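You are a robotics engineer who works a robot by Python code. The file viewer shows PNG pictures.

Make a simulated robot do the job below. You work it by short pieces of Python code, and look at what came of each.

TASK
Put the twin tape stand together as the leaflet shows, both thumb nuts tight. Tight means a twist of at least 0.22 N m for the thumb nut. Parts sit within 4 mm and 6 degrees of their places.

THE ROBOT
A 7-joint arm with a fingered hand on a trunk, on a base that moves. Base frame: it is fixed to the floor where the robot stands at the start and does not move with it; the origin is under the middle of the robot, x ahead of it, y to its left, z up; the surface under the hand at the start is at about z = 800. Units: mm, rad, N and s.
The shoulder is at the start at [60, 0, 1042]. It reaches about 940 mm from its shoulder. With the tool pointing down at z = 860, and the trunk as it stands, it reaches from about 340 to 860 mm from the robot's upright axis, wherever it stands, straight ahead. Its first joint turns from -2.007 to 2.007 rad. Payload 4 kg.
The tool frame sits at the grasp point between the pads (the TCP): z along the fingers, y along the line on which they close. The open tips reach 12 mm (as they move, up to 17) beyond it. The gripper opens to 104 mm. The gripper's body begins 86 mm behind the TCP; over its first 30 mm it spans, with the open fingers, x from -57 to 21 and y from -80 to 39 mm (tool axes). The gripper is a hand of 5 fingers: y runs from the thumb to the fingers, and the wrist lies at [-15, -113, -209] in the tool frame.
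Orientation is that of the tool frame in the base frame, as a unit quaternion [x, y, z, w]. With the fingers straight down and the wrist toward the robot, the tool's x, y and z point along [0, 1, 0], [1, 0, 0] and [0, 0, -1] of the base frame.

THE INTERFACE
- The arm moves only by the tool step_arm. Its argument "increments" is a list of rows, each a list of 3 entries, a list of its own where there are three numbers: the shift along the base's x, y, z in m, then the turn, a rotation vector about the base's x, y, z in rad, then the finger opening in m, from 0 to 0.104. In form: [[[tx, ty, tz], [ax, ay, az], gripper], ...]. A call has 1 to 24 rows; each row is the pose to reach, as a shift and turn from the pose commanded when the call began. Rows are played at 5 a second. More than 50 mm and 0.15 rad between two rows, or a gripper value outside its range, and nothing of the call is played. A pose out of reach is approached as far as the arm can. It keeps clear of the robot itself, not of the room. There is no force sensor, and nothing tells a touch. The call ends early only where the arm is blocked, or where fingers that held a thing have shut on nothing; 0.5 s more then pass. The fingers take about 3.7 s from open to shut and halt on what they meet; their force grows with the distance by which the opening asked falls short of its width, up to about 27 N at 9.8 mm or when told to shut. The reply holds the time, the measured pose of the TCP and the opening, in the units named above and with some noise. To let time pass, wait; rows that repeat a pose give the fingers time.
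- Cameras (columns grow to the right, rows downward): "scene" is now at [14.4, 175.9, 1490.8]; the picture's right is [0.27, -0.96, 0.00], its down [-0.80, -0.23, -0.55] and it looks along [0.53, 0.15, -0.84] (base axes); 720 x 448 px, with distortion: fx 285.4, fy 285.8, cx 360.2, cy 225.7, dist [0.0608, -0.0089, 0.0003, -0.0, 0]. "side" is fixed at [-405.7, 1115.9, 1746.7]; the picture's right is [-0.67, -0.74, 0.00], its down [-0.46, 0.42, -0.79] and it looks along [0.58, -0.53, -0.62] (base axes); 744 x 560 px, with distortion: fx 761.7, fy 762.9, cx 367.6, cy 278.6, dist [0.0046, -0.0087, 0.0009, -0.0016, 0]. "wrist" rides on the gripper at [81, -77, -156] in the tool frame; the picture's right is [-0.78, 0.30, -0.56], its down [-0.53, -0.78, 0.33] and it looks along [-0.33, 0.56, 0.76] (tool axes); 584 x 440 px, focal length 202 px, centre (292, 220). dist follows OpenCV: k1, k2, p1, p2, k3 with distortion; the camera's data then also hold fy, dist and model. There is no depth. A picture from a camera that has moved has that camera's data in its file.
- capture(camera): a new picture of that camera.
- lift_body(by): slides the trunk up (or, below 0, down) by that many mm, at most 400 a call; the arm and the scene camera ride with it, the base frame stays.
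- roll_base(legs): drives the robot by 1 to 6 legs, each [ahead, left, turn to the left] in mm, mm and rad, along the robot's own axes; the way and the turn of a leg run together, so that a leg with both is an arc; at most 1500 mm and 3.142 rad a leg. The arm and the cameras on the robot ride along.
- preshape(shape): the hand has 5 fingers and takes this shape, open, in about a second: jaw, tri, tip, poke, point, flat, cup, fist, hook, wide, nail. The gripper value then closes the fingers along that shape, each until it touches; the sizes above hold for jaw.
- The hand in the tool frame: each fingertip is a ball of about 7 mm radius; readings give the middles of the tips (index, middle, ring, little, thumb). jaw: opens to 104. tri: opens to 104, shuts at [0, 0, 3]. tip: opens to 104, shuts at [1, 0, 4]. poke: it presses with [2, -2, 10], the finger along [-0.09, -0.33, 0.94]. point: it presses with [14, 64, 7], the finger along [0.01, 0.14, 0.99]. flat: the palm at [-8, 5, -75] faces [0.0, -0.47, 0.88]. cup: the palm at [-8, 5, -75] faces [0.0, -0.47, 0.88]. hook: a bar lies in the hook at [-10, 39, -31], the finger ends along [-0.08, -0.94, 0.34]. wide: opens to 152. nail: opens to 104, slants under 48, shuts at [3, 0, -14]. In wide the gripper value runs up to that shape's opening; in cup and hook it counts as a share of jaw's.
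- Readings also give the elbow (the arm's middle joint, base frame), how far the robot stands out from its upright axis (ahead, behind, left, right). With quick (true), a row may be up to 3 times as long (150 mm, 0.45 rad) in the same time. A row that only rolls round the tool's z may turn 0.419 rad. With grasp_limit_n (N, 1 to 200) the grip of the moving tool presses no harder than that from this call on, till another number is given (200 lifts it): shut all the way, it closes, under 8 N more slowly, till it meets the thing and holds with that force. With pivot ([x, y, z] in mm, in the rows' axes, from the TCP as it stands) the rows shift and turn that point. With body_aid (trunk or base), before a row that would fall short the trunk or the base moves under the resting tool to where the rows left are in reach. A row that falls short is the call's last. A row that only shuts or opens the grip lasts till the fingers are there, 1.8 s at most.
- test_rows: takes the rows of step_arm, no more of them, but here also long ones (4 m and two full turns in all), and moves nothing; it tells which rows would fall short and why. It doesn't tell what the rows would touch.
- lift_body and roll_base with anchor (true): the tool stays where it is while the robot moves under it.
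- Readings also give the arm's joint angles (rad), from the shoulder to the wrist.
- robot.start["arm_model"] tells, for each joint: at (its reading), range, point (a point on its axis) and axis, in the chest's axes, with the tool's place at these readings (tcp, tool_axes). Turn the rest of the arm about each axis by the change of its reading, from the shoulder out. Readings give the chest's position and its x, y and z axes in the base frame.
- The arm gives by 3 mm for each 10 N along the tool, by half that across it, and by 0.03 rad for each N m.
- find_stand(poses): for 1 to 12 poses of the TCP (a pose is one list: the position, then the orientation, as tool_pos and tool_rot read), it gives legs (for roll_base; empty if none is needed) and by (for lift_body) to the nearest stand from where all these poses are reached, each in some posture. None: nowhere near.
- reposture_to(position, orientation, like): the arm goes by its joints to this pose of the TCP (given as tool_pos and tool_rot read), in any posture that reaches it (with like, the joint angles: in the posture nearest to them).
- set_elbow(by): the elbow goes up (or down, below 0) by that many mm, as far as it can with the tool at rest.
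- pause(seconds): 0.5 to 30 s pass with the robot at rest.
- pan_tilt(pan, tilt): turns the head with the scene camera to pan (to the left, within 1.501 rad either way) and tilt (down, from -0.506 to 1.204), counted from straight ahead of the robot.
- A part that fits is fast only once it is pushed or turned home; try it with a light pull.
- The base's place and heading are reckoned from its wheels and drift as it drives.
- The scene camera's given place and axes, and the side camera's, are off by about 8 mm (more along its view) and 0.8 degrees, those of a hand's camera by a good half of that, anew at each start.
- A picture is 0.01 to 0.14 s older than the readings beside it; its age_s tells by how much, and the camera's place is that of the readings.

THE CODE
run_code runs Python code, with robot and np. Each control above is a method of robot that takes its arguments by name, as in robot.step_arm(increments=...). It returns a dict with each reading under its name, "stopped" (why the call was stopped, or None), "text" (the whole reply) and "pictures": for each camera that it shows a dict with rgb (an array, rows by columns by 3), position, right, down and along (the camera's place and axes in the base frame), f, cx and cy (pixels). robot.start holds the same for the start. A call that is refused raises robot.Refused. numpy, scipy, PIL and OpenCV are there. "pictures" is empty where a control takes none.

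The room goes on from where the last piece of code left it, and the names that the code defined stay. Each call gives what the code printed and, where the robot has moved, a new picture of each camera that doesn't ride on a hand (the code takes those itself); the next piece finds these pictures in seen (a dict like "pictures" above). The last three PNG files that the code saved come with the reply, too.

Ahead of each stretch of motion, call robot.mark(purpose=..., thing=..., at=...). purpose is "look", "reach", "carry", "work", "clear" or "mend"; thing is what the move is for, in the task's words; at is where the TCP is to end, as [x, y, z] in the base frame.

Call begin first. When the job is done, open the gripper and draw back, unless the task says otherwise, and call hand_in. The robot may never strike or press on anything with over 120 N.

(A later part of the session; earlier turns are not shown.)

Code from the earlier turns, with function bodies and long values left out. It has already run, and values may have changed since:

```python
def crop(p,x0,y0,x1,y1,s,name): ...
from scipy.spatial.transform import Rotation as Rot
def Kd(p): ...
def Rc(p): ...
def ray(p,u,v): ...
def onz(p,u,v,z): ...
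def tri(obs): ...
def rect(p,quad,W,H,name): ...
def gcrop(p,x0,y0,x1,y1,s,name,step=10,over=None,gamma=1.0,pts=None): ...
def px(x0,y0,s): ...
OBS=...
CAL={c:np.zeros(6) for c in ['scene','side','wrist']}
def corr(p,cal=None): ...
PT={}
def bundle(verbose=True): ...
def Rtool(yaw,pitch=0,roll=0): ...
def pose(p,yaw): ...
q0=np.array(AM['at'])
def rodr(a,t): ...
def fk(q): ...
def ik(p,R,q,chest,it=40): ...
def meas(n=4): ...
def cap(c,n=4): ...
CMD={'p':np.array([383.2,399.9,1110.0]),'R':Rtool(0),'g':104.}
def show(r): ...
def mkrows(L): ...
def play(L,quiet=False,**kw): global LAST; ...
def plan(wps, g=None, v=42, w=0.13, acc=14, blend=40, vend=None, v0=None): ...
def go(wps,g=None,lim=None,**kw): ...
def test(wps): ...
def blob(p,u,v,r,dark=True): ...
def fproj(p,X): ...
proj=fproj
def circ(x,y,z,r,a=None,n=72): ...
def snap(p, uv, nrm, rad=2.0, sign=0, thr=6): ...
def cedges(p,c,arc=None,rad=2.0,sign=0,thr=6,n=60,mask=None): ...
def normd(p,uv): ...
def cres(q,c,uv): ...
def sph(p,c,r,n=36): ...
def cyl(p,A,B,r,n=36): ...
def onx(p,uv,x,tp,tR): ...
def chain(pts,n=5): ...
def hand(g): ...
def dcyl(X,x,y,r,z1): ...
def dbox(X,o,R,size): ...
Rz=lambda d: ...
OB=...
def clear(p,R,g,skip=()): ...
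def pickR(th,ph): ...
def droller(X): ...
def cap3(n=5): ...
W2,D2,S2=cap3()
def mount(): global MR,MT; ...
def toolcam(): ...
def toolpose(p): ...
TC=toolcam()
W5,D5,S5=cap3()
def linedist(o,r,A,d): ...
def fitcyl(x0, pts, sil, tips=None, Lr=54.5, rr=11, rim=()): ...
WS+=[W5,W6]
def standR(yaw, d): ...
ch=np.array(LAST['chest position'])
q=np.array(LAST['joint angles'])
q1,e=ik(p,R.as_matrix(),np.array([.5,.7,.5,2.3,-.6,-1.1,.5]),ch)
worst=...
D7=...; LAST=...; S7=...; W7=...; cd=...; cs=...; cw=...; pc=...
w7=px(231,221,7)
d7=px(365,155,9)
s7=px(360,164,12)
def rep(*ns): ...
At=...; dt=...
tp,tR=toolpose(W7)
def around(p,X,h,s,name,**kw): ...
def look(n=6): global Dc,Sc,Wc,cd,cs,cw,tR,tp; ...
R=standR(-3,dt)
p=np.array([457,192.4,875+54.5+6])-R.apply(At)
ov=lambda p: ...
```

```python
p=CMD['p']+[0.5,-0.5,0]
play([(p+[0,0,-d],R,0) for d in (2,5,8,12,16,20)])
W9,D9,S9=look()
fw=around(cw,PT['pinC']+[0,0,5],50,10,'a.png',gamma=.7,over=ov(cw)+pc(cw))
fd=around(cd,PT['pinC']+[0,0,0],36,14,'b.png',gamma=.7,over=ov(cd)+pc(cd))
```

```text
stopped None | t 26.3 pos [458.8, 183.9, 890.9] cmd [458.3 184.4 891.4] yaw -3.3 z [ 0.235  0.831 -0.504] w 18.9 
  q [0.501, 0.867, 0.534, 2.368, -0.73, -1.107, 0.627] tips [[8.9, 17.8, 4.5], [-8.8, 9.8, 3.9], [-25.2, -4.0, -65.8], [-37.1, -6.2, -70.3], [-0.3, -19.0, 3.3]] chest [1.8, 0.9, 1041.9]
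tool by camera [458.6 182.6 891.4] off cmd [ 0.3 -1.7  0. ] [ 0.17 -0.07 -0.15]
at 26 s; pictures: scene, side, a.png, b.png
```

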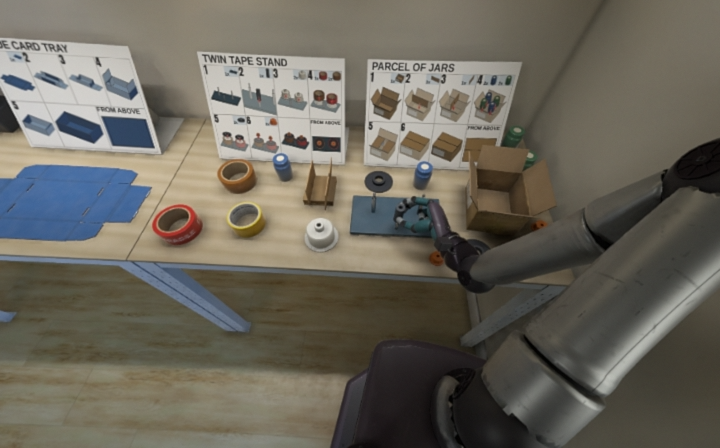

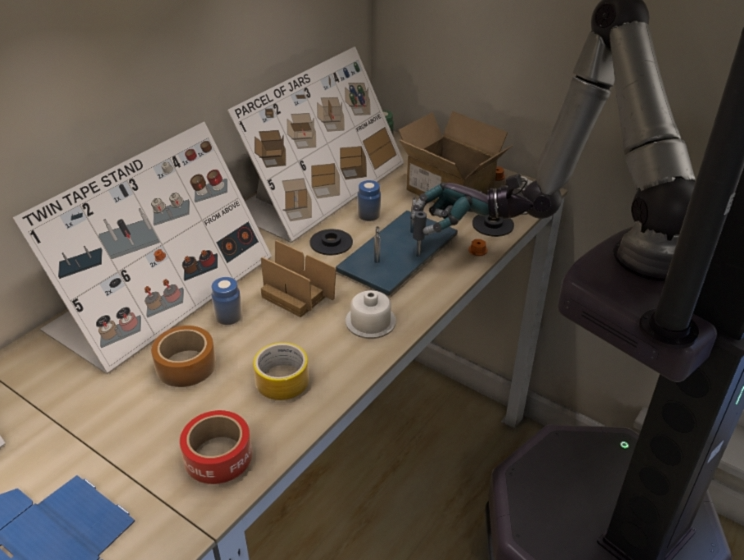

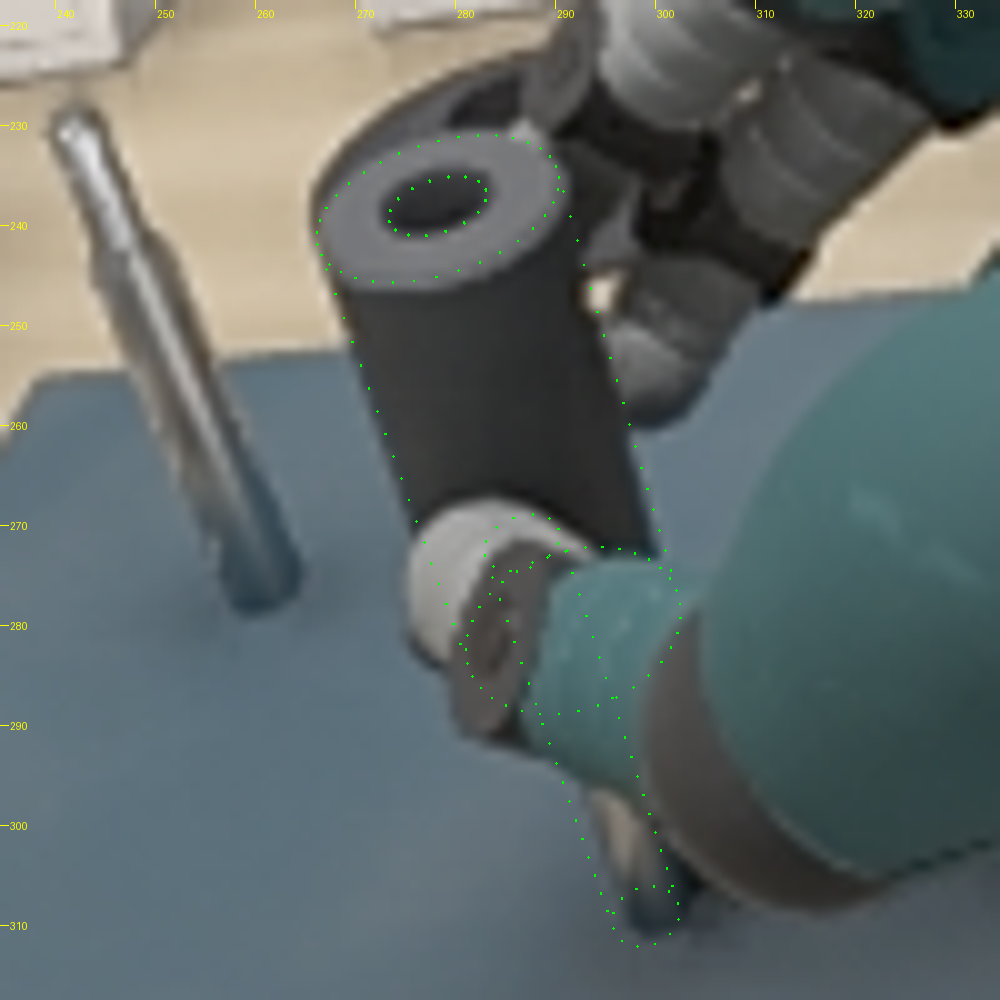

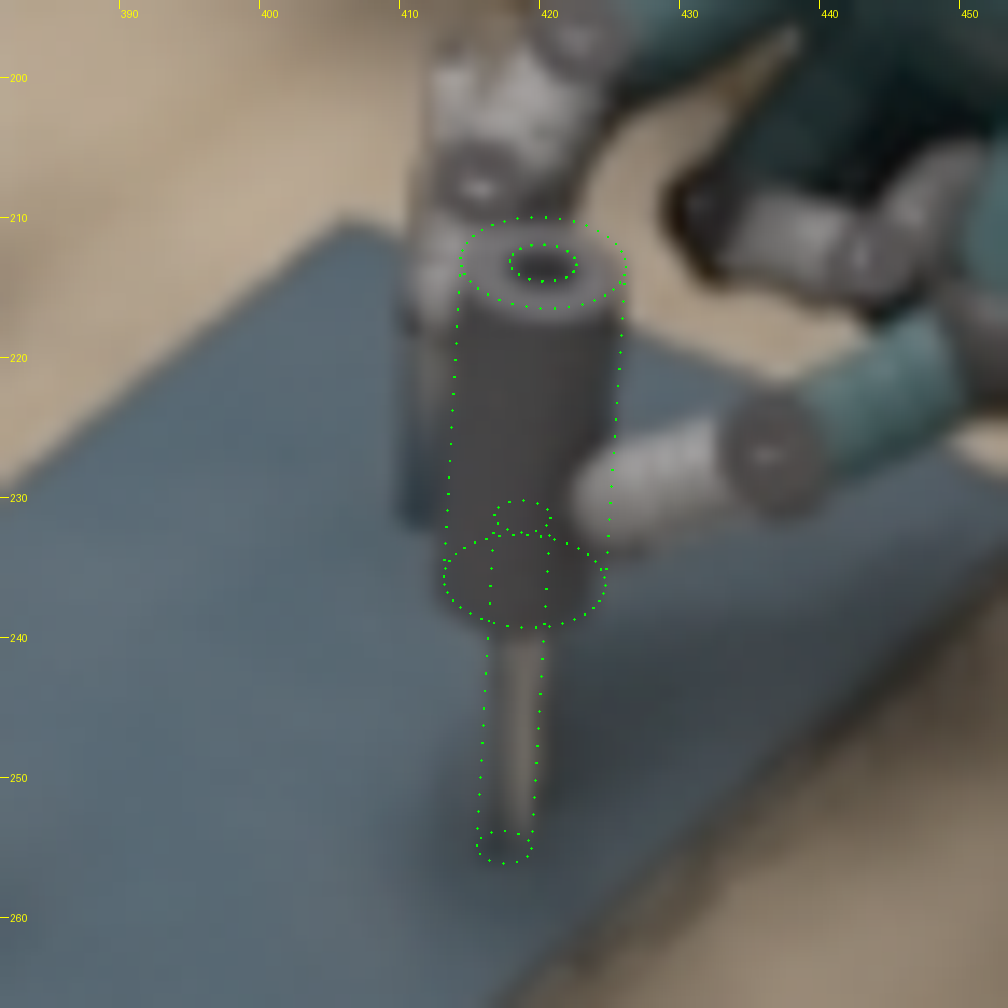

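```python
p=CMD['p'].copy(); p[2]=846
robot.mark(purpose='carry',thing='roller',at=list(map(float,p.round())))
go([(p,None)],v=12,acc=4,v0=6)
robot.mark(purpose='clear',thing='roller',at=[445,175,975])
play([(p,R,44)])
go([(p+[-2,-6,60],None),(p+[-12,-5,130],None)],v=35,acc=10)
look()
fd=around(cd,PT['pinC']+[0,0,-25],36,14,'b.png',gamma=.7,over=[cyl(cd,PT['pinCb'],PT['pinCb']+[0,0,55],11.6)])
q=np.array(LAST['joint angles']);ch=np.array(LAST['chest position'])
OB['hubA']=lambda X:np.minimum.reduce([dcyl(X,*PT['hubA'][:2],32.5,845)-4,dcyl(X,*PT['hubA'][:2],12.5,865),dcyl(X,*PT['hubA'][:2],46,805)])
OB['roller']=lambda X:dcyl(X,457,192.4,12,875)
pg=PT['hubA']+[0,0,40]; Rg=Rtool(0)
q1,e=ik(pg,Rg.as_matrix(),q0,ch); print(q1.round(2))
for s in np.linspace(0,1,12):
    t,Rr,pts,_=fk(q+(q1-q)*s); Rr=Rot.from_matrix(Rr); print((t+ch).round(),(pts[3]+ch).round(),clear(t+ch,Rr,44))
```

```text
stopped None | t 27.9 pos [458.1, 184.4, 846.4] cmd [458.3 184.4 846. ] yaw -3.2 z [ 0.233  0.831 -0.505] w 18.4 
  q [0.466, 1.04, 0.469, 2.307, -0.766, -1.178, 0.541] tips [[8.9, 17.8, 4.5], [-7.4, 9.9, 3.1], [-25.2, -4.0, -65.8], [-37.1, -6.2, -70.3], [1.1, -19.0, 2.9]] chest [1.9, 0.8, 1041.9]
stopped None | t 29.5 pos [458.0, 184.5, 846.2] cmd [458.3 184.4 846. ] yaw -3.2 z [ 0.233  0.831 -0.505] w 44.8 
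  q [0.466, 1.04, 0.469, 2.307, -0.766, -1.178, 0.541] tips [[8.6, 29.0, 4.4], [-8.3, 30.3, 4.5], [-24.0, -7.0, -55.5], [-36.7, -8.5, -61.4], [-0.2, -30.6, 3.1]] chest [1.9, 0.9, 1041.9]
stopped None | t 31.5 pos [446.4, 178.2, 976.0] cmd [446.3 179.4 976. ] yaw -3.2 z [ 0.233  0.831 -0.505] w 44.8 
  q [0.621, 0.489, 0.675, 2.457, -0.737, -0.963, 0.904] tips [[8.6, 29.0, 4.4], [-8.3, 30.3, 4.5], [-24.0, -7.0, -55.5], [-36.7, -8.5, -61.4], [-0.2, -30.6, 3.1]] chest [1.5, 1.0, 1041.9]
tool by camera [446.8 179.5 975.7] off cmd [ 0.5  0.1 -0.3] [ 0.15  0.1  -0.2 ]
[-0.66  0.56  0.51  1.8  -1.19  0.9   1.89]
[447. 178. 977.] [ 194.  -97. 1351.] {}
[438. 212. 952.] [ 206.  -82. 1350.] {}
[428. 240. 928.] [ 216.  -65. 1349.] {}
[417. 264. 907.] [ 225.  -47. 1348.] {'pinL': 22.4, 'roller': 23.5}
[408. 283. 889.] [ 231.  -28. 1347.] {'pinL': 21.0, 'roller': 22.9}
[400. 299. 875.] [ 235.   -8. 1345.] {}
[395. 313. 866.] [ 237.   13. 1344.] {}
[392. 327. 862.] [ 236.   34. 1343.] {'hubA': 15.8}
[390. 340. 863.] [ 232.   54. 1342.] {'hubA': 7.1}
[389. 355. 871.] [ 226.   75. 1341.] {'hubA': 7.7}
[388. 372. 884.] [ 218.   95. 1340.] {'hubA': 17.0}
[384. 390. 904.] [ 207.  114. 1338.] {}
at 32 s; pictures: scene, side, b.png
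```

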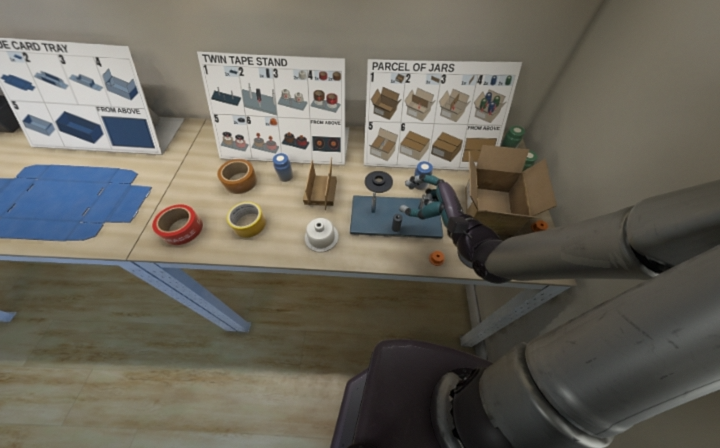

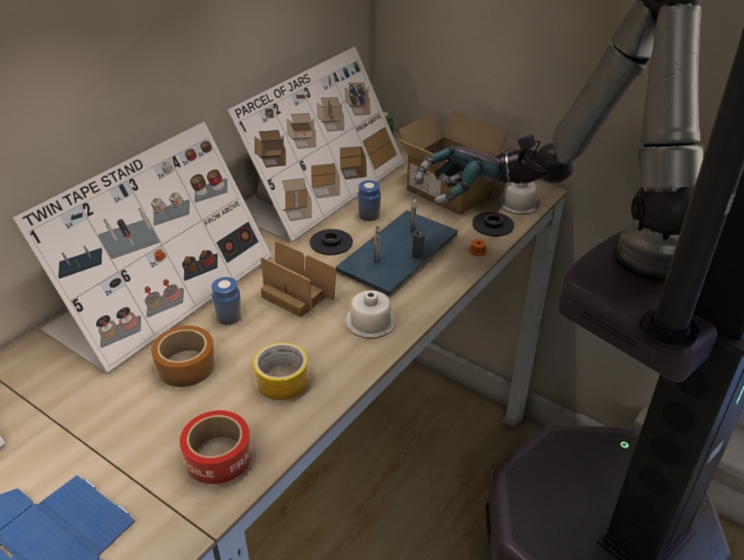

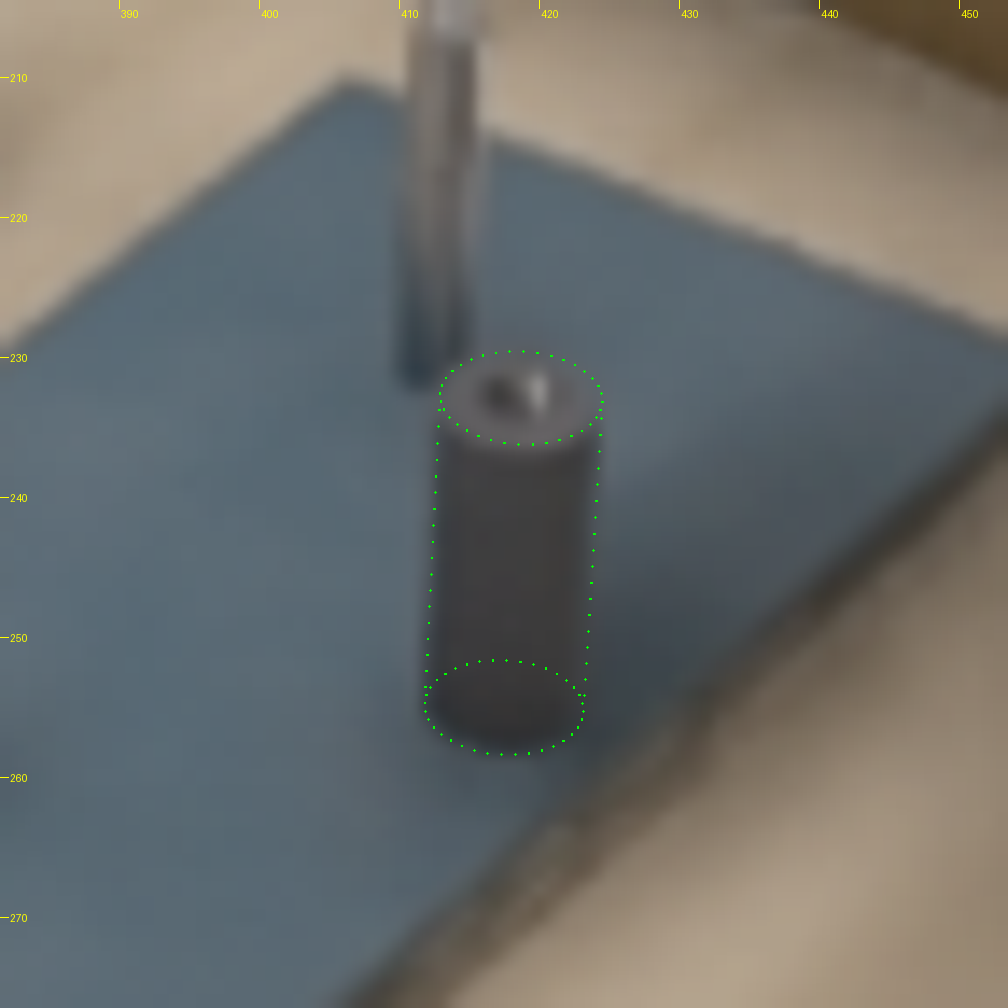

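```python
def jpath(q,q1,g,n=25):
    w={}
    for s in np.linspace(0,1,n):
        t,Rr,pts,_=fk(q+(q1-q)*s)
        for k,v in clear(t+ch-[0,0,3],Rot.from_matrix(Rr),g).items(): w[k]=min(w.get(k,99),v)
    return w
def repost(p,R,q1):
    global LAST
    r=robot.reposture_to(position=list(map(float,p)),orientation=list(map(float,R.as_quat())),like=list(map(float,q1)))
    CMD.update(p=np.array(p,float),R=R); LAST=r; show(r)
def mark(pu,th,at): robot.mark(purpose=pu,thing=th,at=[float(round(x)) for x in at])
pg=PT['hubA']+[0,0,75]; q1,e=ik(pg,Rg.as_matrix(),q0,ch); w=jpath(q,q1,44); print(w)
assert min(list(w.values())+[99])>15
mark('reach','hub',PT['hubA']-[0,0,4]); repost(pg,Rg,q1)
go([(PT['hubA']+[0,0,18],None)],v=22,acc=8)
W10,D10,S10=look()
def hubov(X): return [circ(*X,6.8,n=20),circ(X[0],X[1],X[2]-2,12.3,n=30),circ(X[0],X[1],X[2]-16,33.5),circ(X[0],X[1],X[2]-61,46)]
fw=around(cw,PT['hubA']-[0,0,25],60,8,'a.png',over=hubov(PT['hubA']))
fd=around(cd,PT['hubA']-[0,0,25],40,12,'b.png',over=hubov(PT['hubA']))
```

```text
{'pinL': 15.0}
Traceback (most recent call last):
  File "code36", line 14, in <module>
    assert min(list(w.values())+[99])>15
           ^^^^^^^^^^^^^^^^^^^^^^^^^^^^^
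AssertionError
at 32 s; pictures: none, as the robot has not moved
```

```python
pg=PT['hubA']+[-10,0,90]; q1,e=ik(pg,Rg.as_matrix(),q0,ch); w=jpath(q,q1,44); print(w)
assert min(list(w.values())+[99])>15
mark('reach','hub',PT['hubA']-[0,0,4]); repost(pg,Rg,q1)
go([(PT['hubA']+[0,0,18],None)],v=25,acc=8,v0=12)
W10,D10,S10=look()
def hubov(X): return [circ(*X,6.8,n=20),circ(X[0],X[1],X[2]-2,12.3,n=30),circ(X[0],X[1],X[2]-16,33.5),circ(X[0],X[1],X[2]-61,46)]
fw=around(cw,PT['hubA']-[0,0,25],60,8,'a.png',over=hubov(PT['hubA']))
fd=around(cd,PT['hubA']-[0,0,25],40,12,'b.png',over=hubov(PT['hubA']))
```

```text
{'pinL': 17.1}
stopped None | t 35.1 pos [372.9, 389.6, 954.3] cmd [373.7 389.6 954.3] yaw -0.2 z [-0.    -0.003 -1.   ] w 44.8 
  q [-0.593, 0.466, 0.618, 1.778, -1.094, 0.988, 1.777] tips [[8.6, 29.0, 4.4], [-8.3, 30.3, 4.5], [-24.0, -7.0, -55.5], [-36.7, -8.5, -61.4], [-0.2, -30.6, 3.1]] chest [1.3, 2.1, 1042.7]
stopped None | t 36.6 pos [383.7, 390.3, 881.7] cmd [383.7 389.6 882.3] yaw -0.2 z [-0.    -0.003 -1.   ] w 44.8 
  q [-0.656, 0.607, 0.52, 1.813, -1.258, 0.892, 1.957] tips [[8.6, 29.0, 4.4], [-8.3, 30.3, 4.5], [-24.0, -7.0, -55.5], [-36.7, -8.5, -61.4], [-0.2, -30.6, 3.1]] chest [1.5, 2.3, 1042.7]
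tool by camera [383.6 389.7 880.2] off cmd [-0.1  0.1 -2.2] [-0.16  0.02 -0.03]
at 37 s; pictures: scene, side, a.png, b.png
```

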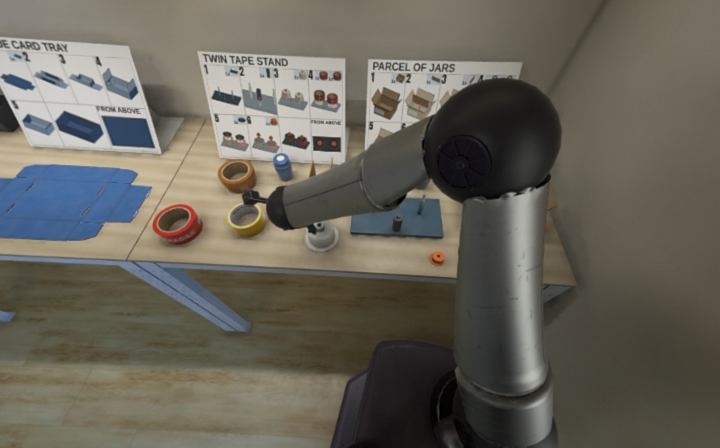

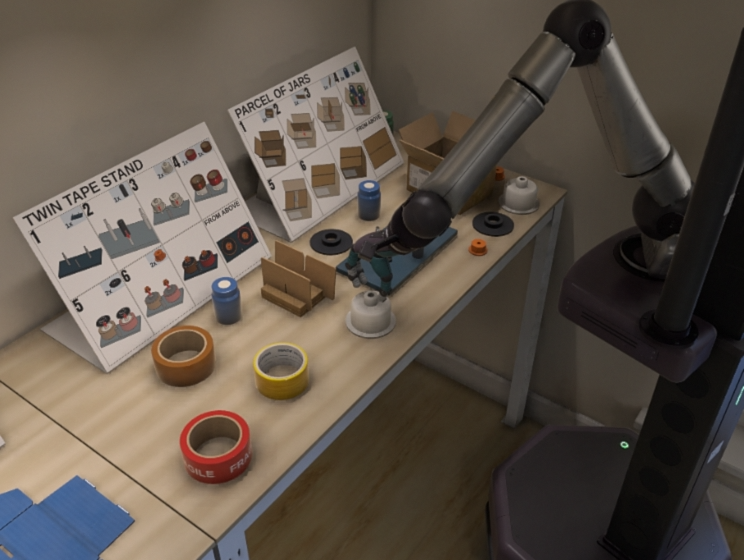

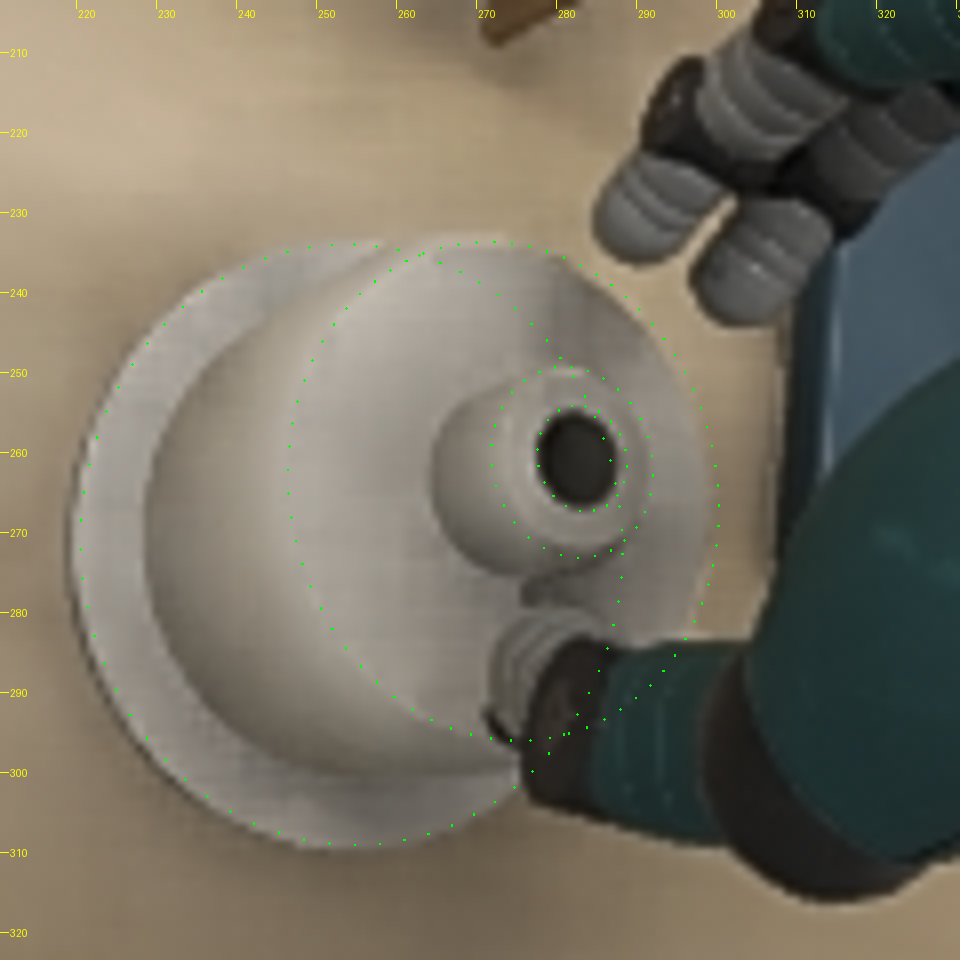

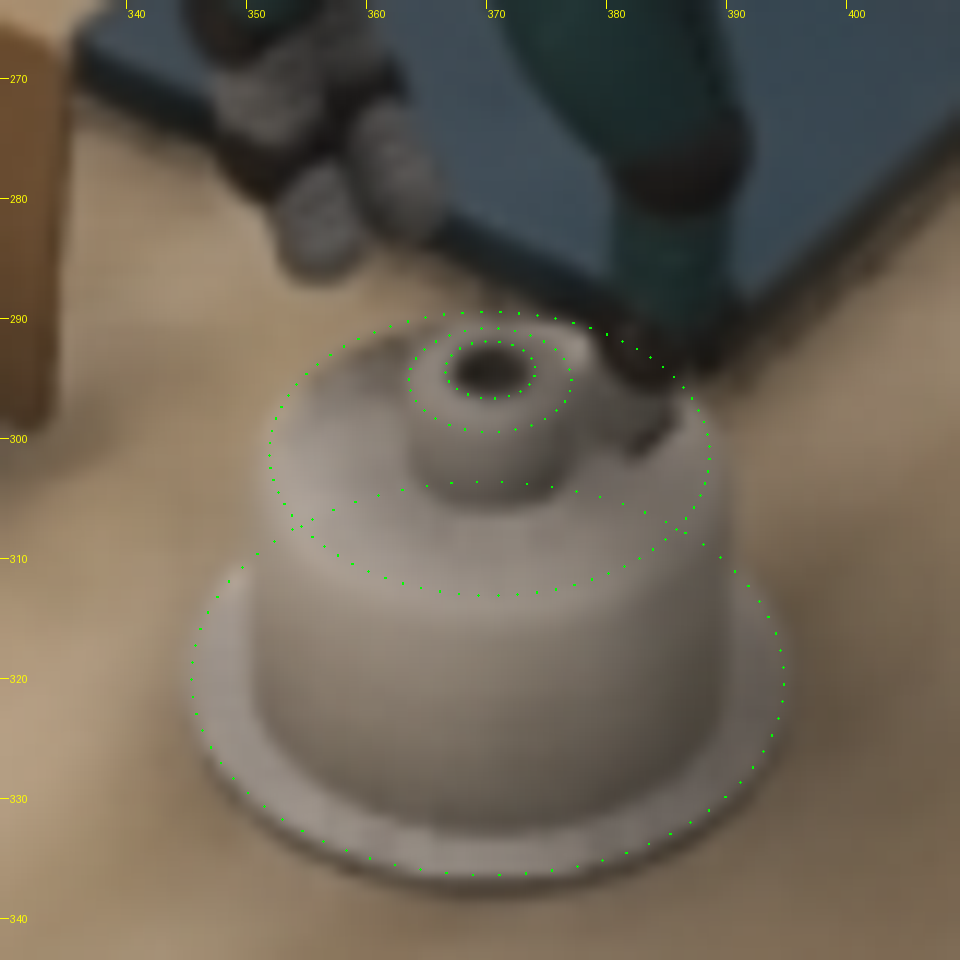

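```python
def look(n=6,wc=0.5):
    global Wc,Dc,Sc,cw,cd,cs,tp,tR
    Wc,Dc,Sc=cap3(n)
    WS.append(dict(Wc)); t,tR=toolpose(Wc)
    tp=wc*CMD['p']+(1-wc)*(t+Wc['tp'])/2
    Wc['position']=tp+tR.apply(MT)
    for x in (Wc,Dc,Sc): x['W']=Wc
    cw,cd,cs=corr(Wc),corr(Dc),corr(Sc)
    print('tool',tp.round(1),'cam-cmd',(t-CMD['p']).round(1),np.degrees((tR*CMD['R'].inv()).as_rotvec()).round(2))
    return Wc,Dc,Sc
pg=PT['hubA']+[0,0,-4]
go([(pg,None)],v=10,acc=4,v0=7)
play([(pg,CMD['R'],0)],grasp_limit_n=16)
W11,D11,S11=look()
fw=around(cw,PT['hubA']-[0,0,25],60,8,'a.png',over=hubov(PT['hubA']))
print(LAST['width'])
assert 18<LAST['width']<28
pL=np.array([498.2,268.0,0])
mark('carry','hub',pL+[0,0,875])
go([(pg+[0,0,122],None),(pL+[0,0,982],None),(pL+[0,0,968],None)],v=35,acc=9,v0=6,vend=5,blend=45)
W12,D12,S12=look()
Hc=tp+tR.apply([0,0,-4])
pl=lambda p,n='pinL':[cyl(p,PT[n],PT[n+'b'],5,12)]
fw=around(cw,Hc-[0,0,45],65,8,'b.png',over=hubov(Hc)+pl(cw))
fd=around(cd,Hc-[0,0,65],45,11,'c.png',over=hubov(Hc)+pl(cd),gamma=.8)
```

```text
stopped None | t 37.7 pos [383.8, 390.5, 860.1] cmd [383.7 389.6 860.3] yaw -0.2 z [-0.003 -0.003 -1.   ] w 44.8 
  q [-0.677, 0.651, 0.492, 1.82, -1.307, 0.869, 2.016] tips [[8.6, 29.0, 4.4], [-8.3, 30.3, 4.5], [-24.0, -7.0, -55.5], [-36.7, -8.5, -61.4], [-0.2, -30.6, 3.1]] chest [1.5, 2.3, 1042.7]
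stopped None | t 39.9 pos [383.8, 390.4, 860.0] cmd [383.7 389.6 860.3] yaw 0.0 z [ 0.    -0.003 -1.   ] w 17.9 
  q [-0.677, 0.651, 0.49, 1.82, -1.309, 0.869, 2.018] tips [[8.4, 12.4, 4.6], [-8.5, 15.0, 3.6], [-25.7, -6.7, -61.4], [-36.4, -8.1, -66.9], [0.3, -17.3, 4.1]] chest [1.5, 2.3, 1042.7]
tool [383.8 389.8 860. ] cam-cmd [ 0.5 -0.1 -1. ] [-0.17  0.03  0.09]
17.9
Traceback (most recent call last):
  File "code38", line 18, in <module>
    assert 18<LAST['width']<28
           ^^^^^^^^^^^^^^^^^^^
AssertionError
at 40 s; pictures: scene, side, a.png
```

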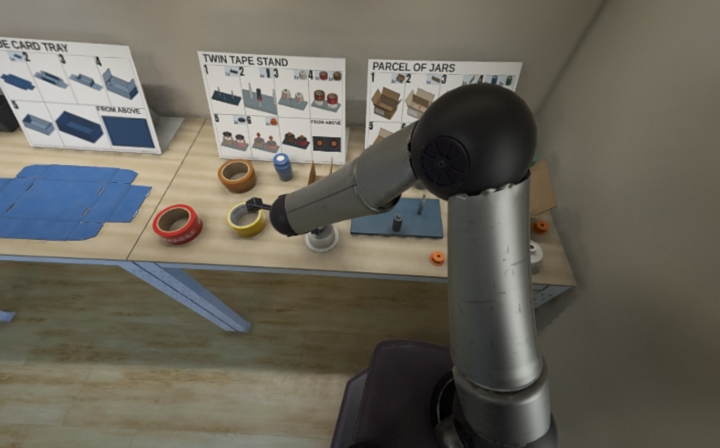

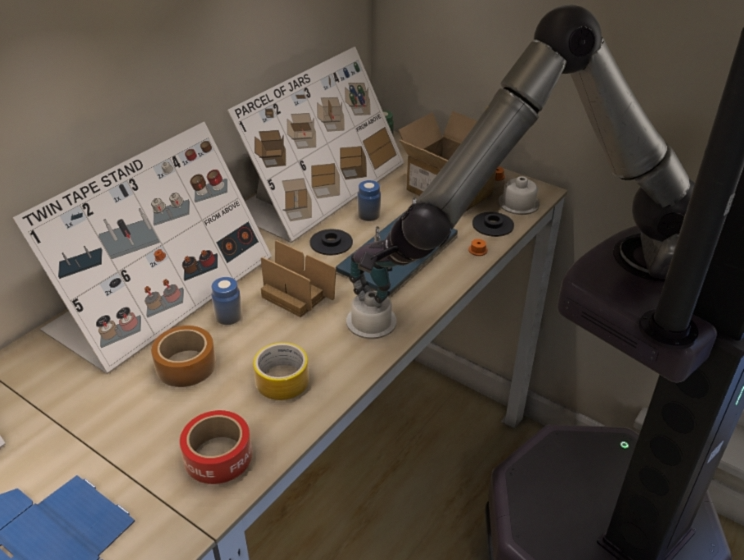

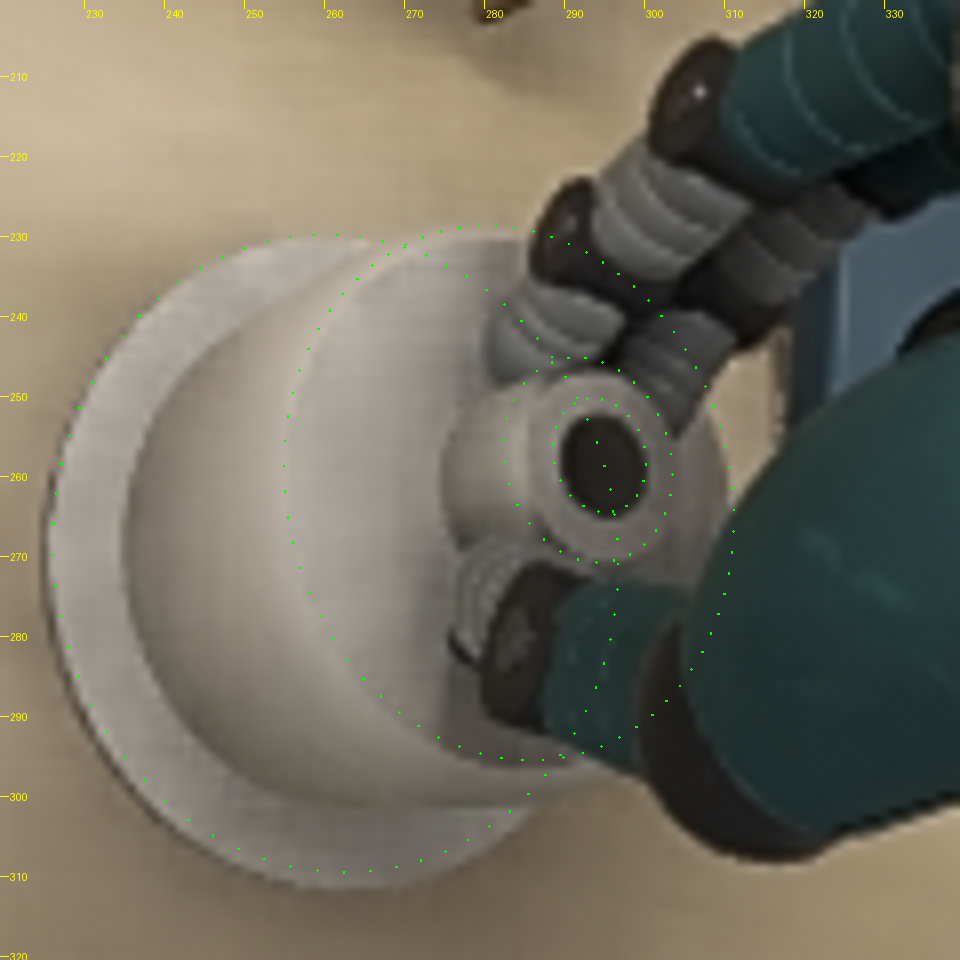

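```python
pL=np.array([498.2,268.0,0])
mark('carry','hub',pL+[0,0,875])
go([(pg+[0,0,122],None),(pL+[1,1,982],None),(pL+[1,1,968],None)],v=35,acc=9,v0=6,vend=5,blend=45)
W12,D12,S12=look()
Hc=tp+tR.apply([-1,-1,-4])
pl=lambda p,n='pinL':[cyl(p,PT[n],PT[n+'b'],5,12)]
fw=around(cw,Hc-[0,0,45],65,8,'a.png',over=hubov(Hc)+pl(cw))
fd=around(cd,Hc-[0,0,65],45,11,'b.png',over=hubov(Hc)+pl(cd),gamma=.8)
fs=around(cs,Hc-[0,0,65],35,14,'c.png',over=hubov(Hc)+pl(cs),gamma=.8)
```

```text
stopped None | t 42.9 pos [498.7, 268.3, 968.6] cmd [499.2 269.  968. ] yaw -0.0 z [-0.003 -0.003 -1.   ] w 17.0 
  q [-0.241, 0.389, 0.518, 1.805, -0.998, 0.703, 1.375] tips [[9.0, 12.0, 4.9], [-8.2, 15.1, 3.0], [-24.7, -4.3, -66.1], [-36.8, -5.7, -71.3], [0.3, -17.3, 4.1]] chest [0.5, 2.1, 1041.1]
tool [498.9 268.6 967.9] cam-cmd [-0.7 -0.7 -0.8] [-0.18  0.11  0.08]
at 43 s; pictures: scene, side, a.png, b.png, c.png
```

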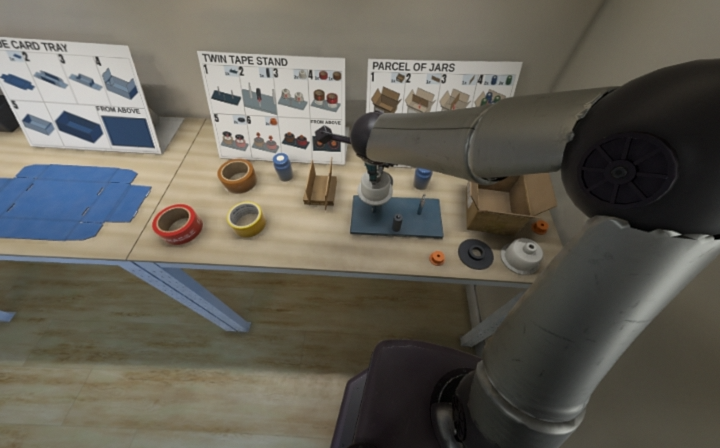

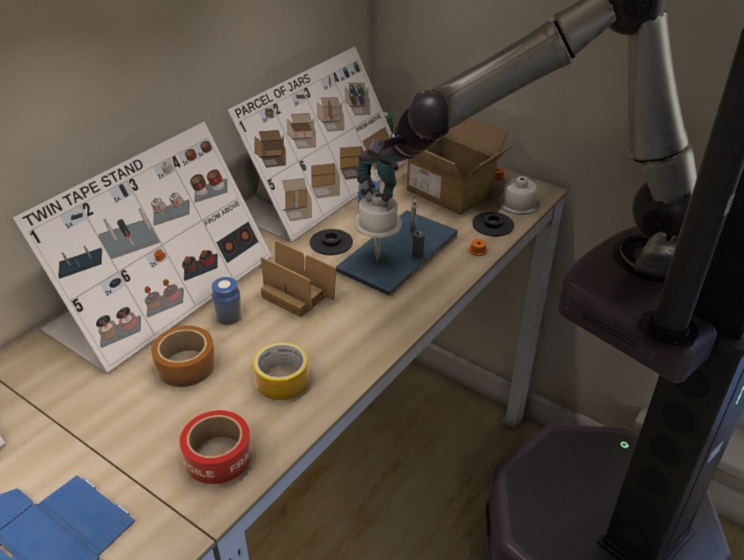

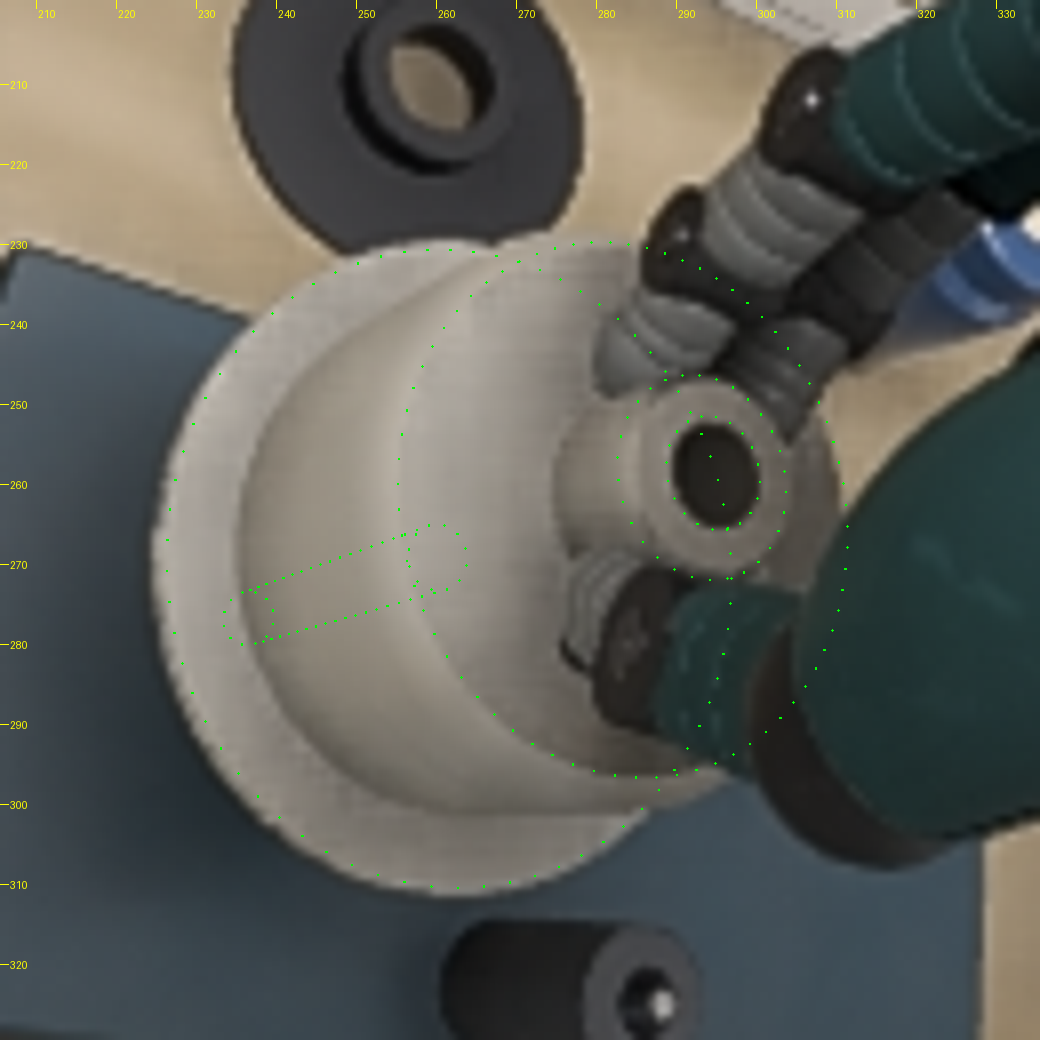

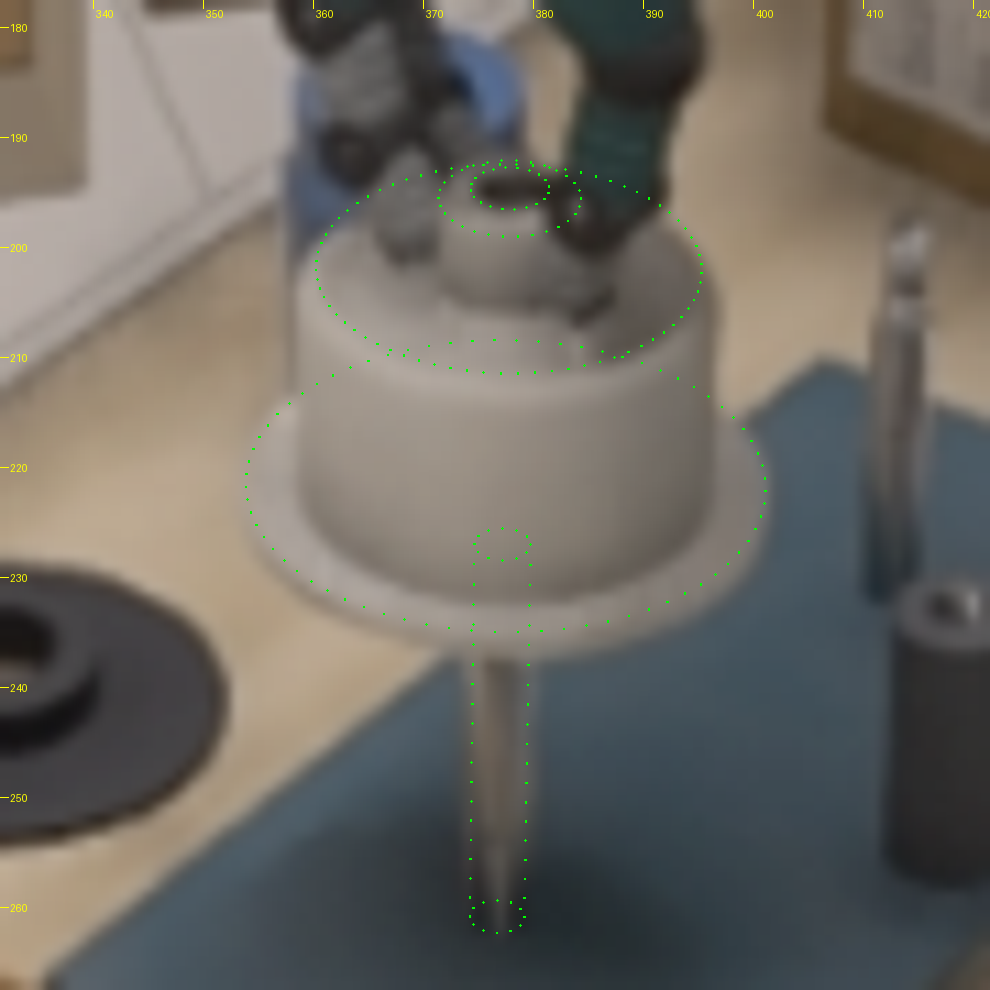

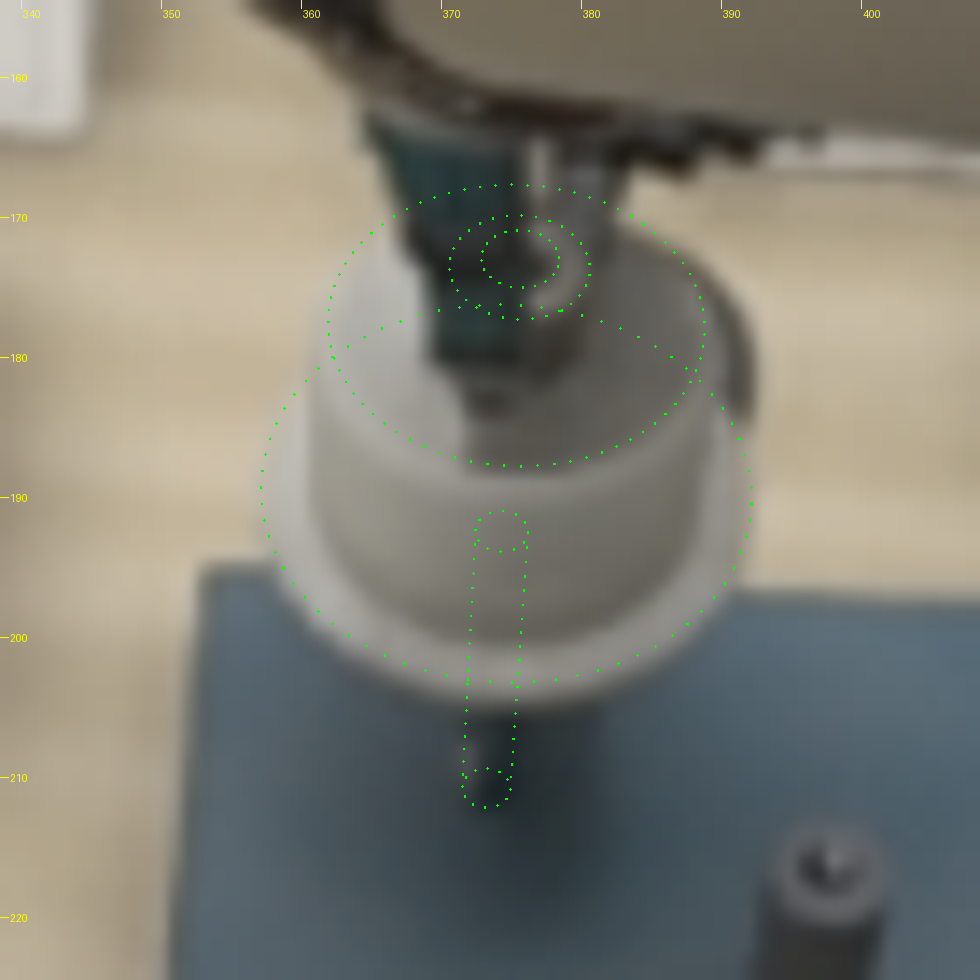

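```python
p=CMD['p']+[0.6,0.6,0]; R=CMD['R']
h0=blob(W12,294.7,258.7,8.5)
play([(p+[0,0,-d],R,0) for d in (4,9,14,19,24,29,34,40)])
look(3); h1=blob(Wc,294.7,258.7,8.5); print(h0,h1)
if np.hypot(h1[0]-h0[0],h1[1]-h0[1])<1.5 and LAST['tool_pos'][2]-CMD['p'][2]<2:
    p[2]=874.5; go([(p,None)],v=14,acc=4,v0=8)
    look(3)
Hc=tp+tR.apply([-1,-1,-4])
fw=around(cw,Hc-[0,0,45],65,8,'a.png',over=hubov(Hc))
fd=around(cd,Hc-[0,0,35],45,11,'b.png',over=hubov(Hc),gamma=.8)
```

```text
stopped None | t 44.9 pos [500.0, 270.0, 927.6] cmd [499.8 269.6 928. ] yaw -0.0 z [-0.003 -0.003 -1.   ] w 15.7 
  q [-0.276, 0.463, 0.482, 1.84, -1.138, 0.653, 1.525] tips [[10.4, 12.9, 3.7], [-8.2, 15.1, 3.0], [-24.7, -4.3, -66.1], [-36.8, -5.7, -71.3], [0.6, -17.7, 2.9]] chest [0.7, 2.2, 1041.3]
tool [499.9 269.5 927.8] cam-cmd [ 0.2 -0.8 -0.3] [-0.26 -0.    0.01]
(np.float64(294.9771996208695), np.float64(258.9441517810255)) (np.float64(294.1399287672365), np.float64(258.29494243753504))
stopped None | t 46.5 pos [500.2, 271.0, 876.3] cmd [499.8 269.6 874.5] yaw -0.2 z [-0.    -0.003 -1.   ] w 15.7 
  q [-0.354, 0.56, 0.386, 1.873, -1.323, 0.585, 1.737] tips [[10.4, 12.9, 3.7], [-8.2, 15.1, 3.0], [-24.7, -4.3, -66.1], [-36.8, -5.7, -71.3], [0.6, -17.7, 2.9]] chest [0.3, 1.8, 1041.5]
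tool [500.  269.8 875.2] cam-cmd [ 0.3 -0.6  0.9] [-0.19 -0.04 -0.03]
at 46 s; pictures: scene, side, a.png, b.png
```

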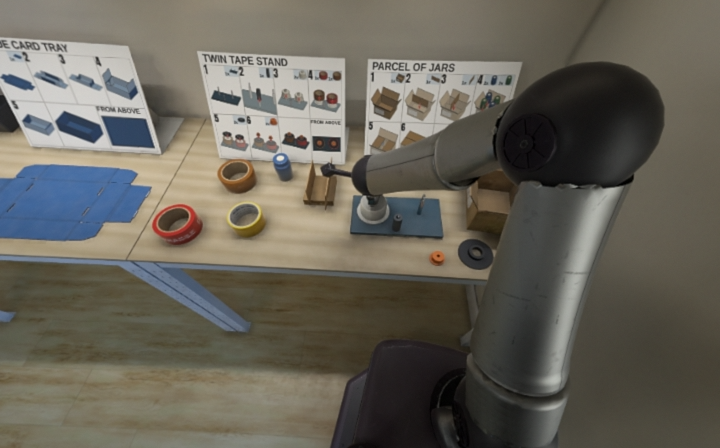

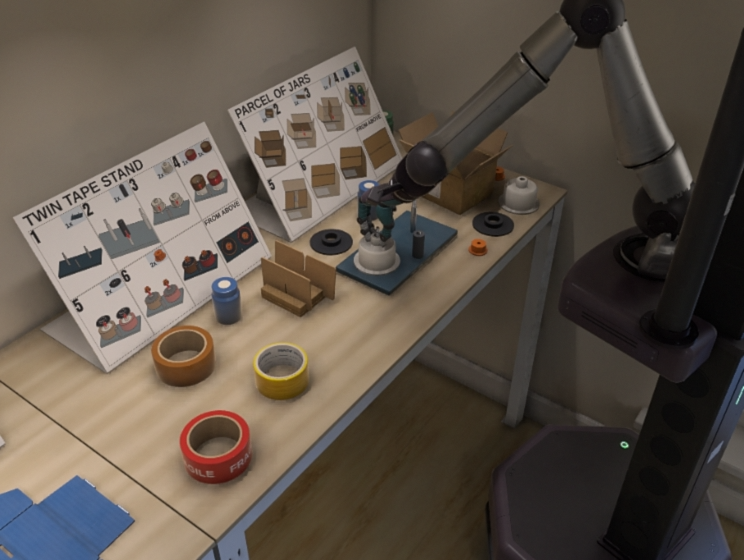

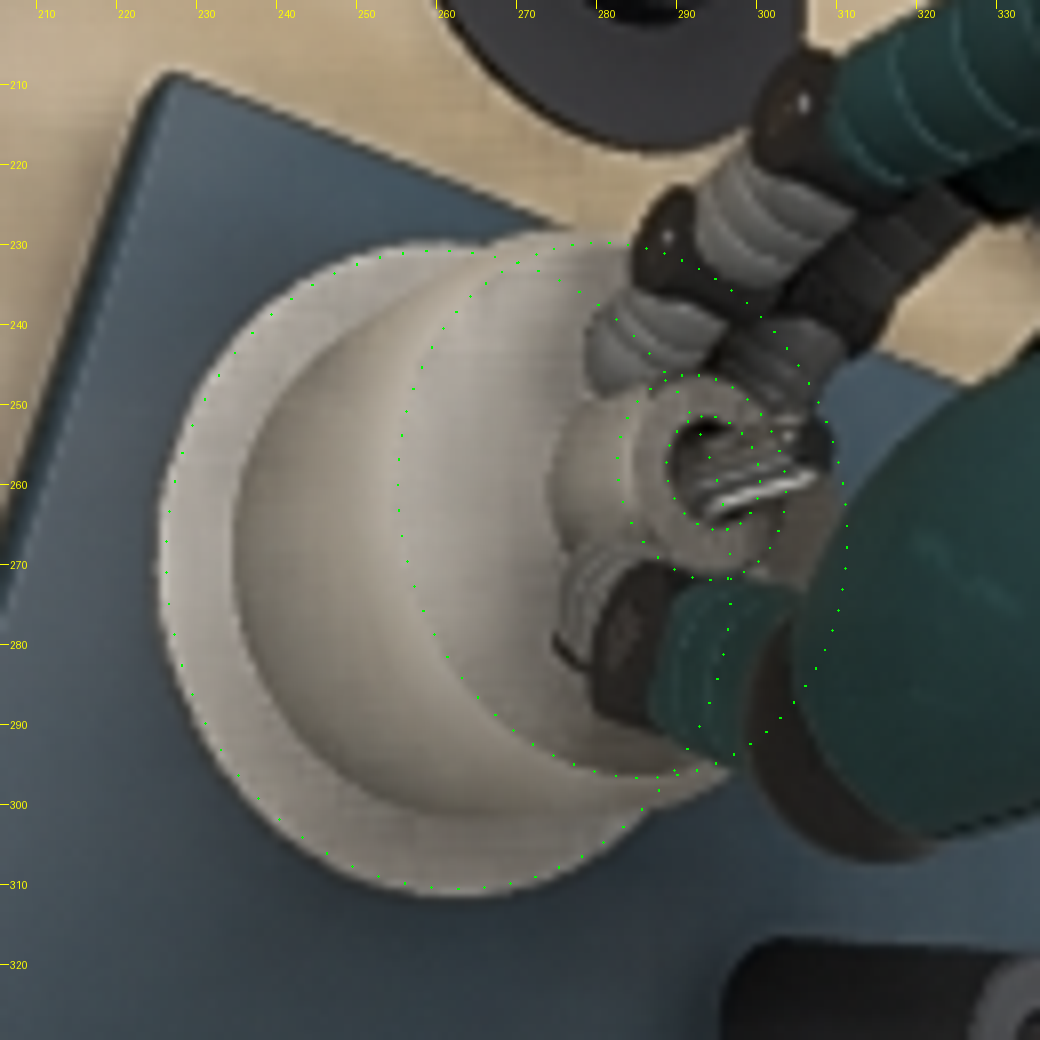

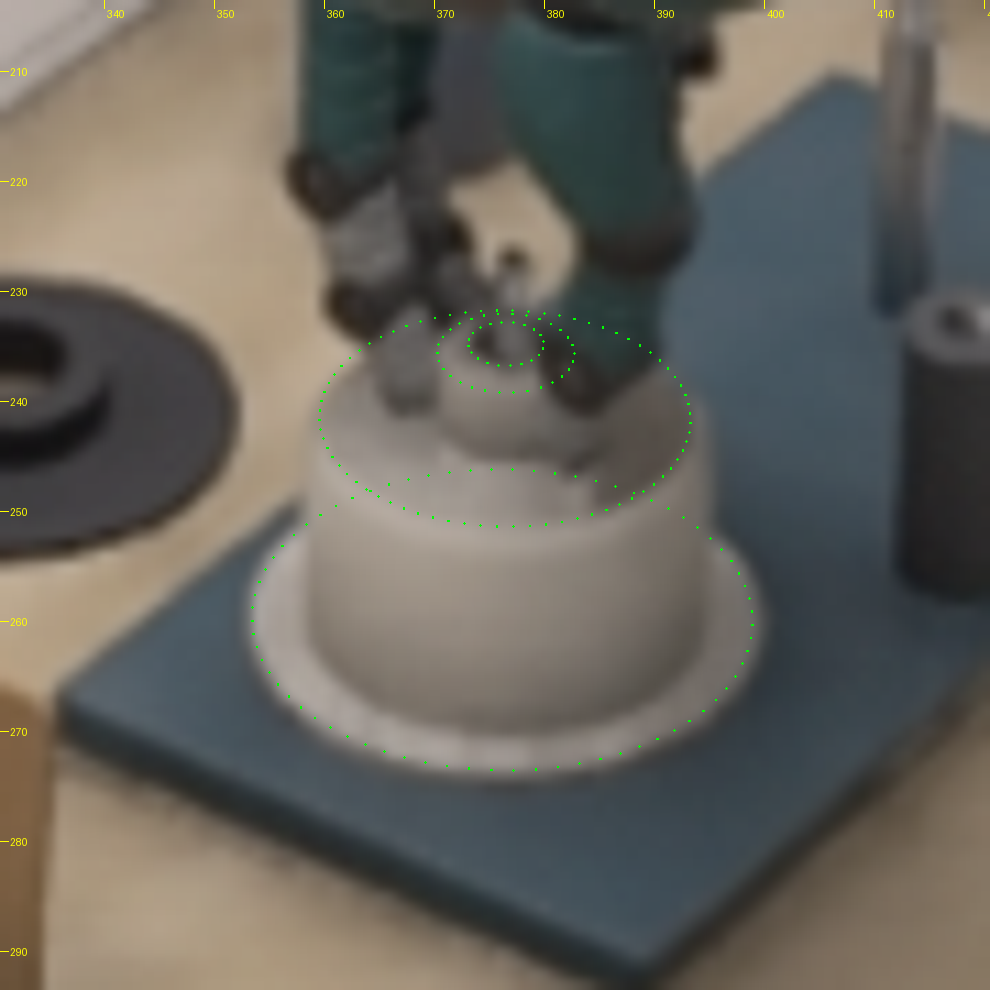

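```python
gcrop(S2,450,125,600,300,6,'a.png',gamma=.7)
gcrop(D5,390,100,590,230,6,'b.png',gamma=.6)
gcrop(W2,400,120,540,270,7,'c.png',gamma=.7)
```

```text
at 46 s; pictures: a.png, b.png, c.png
```

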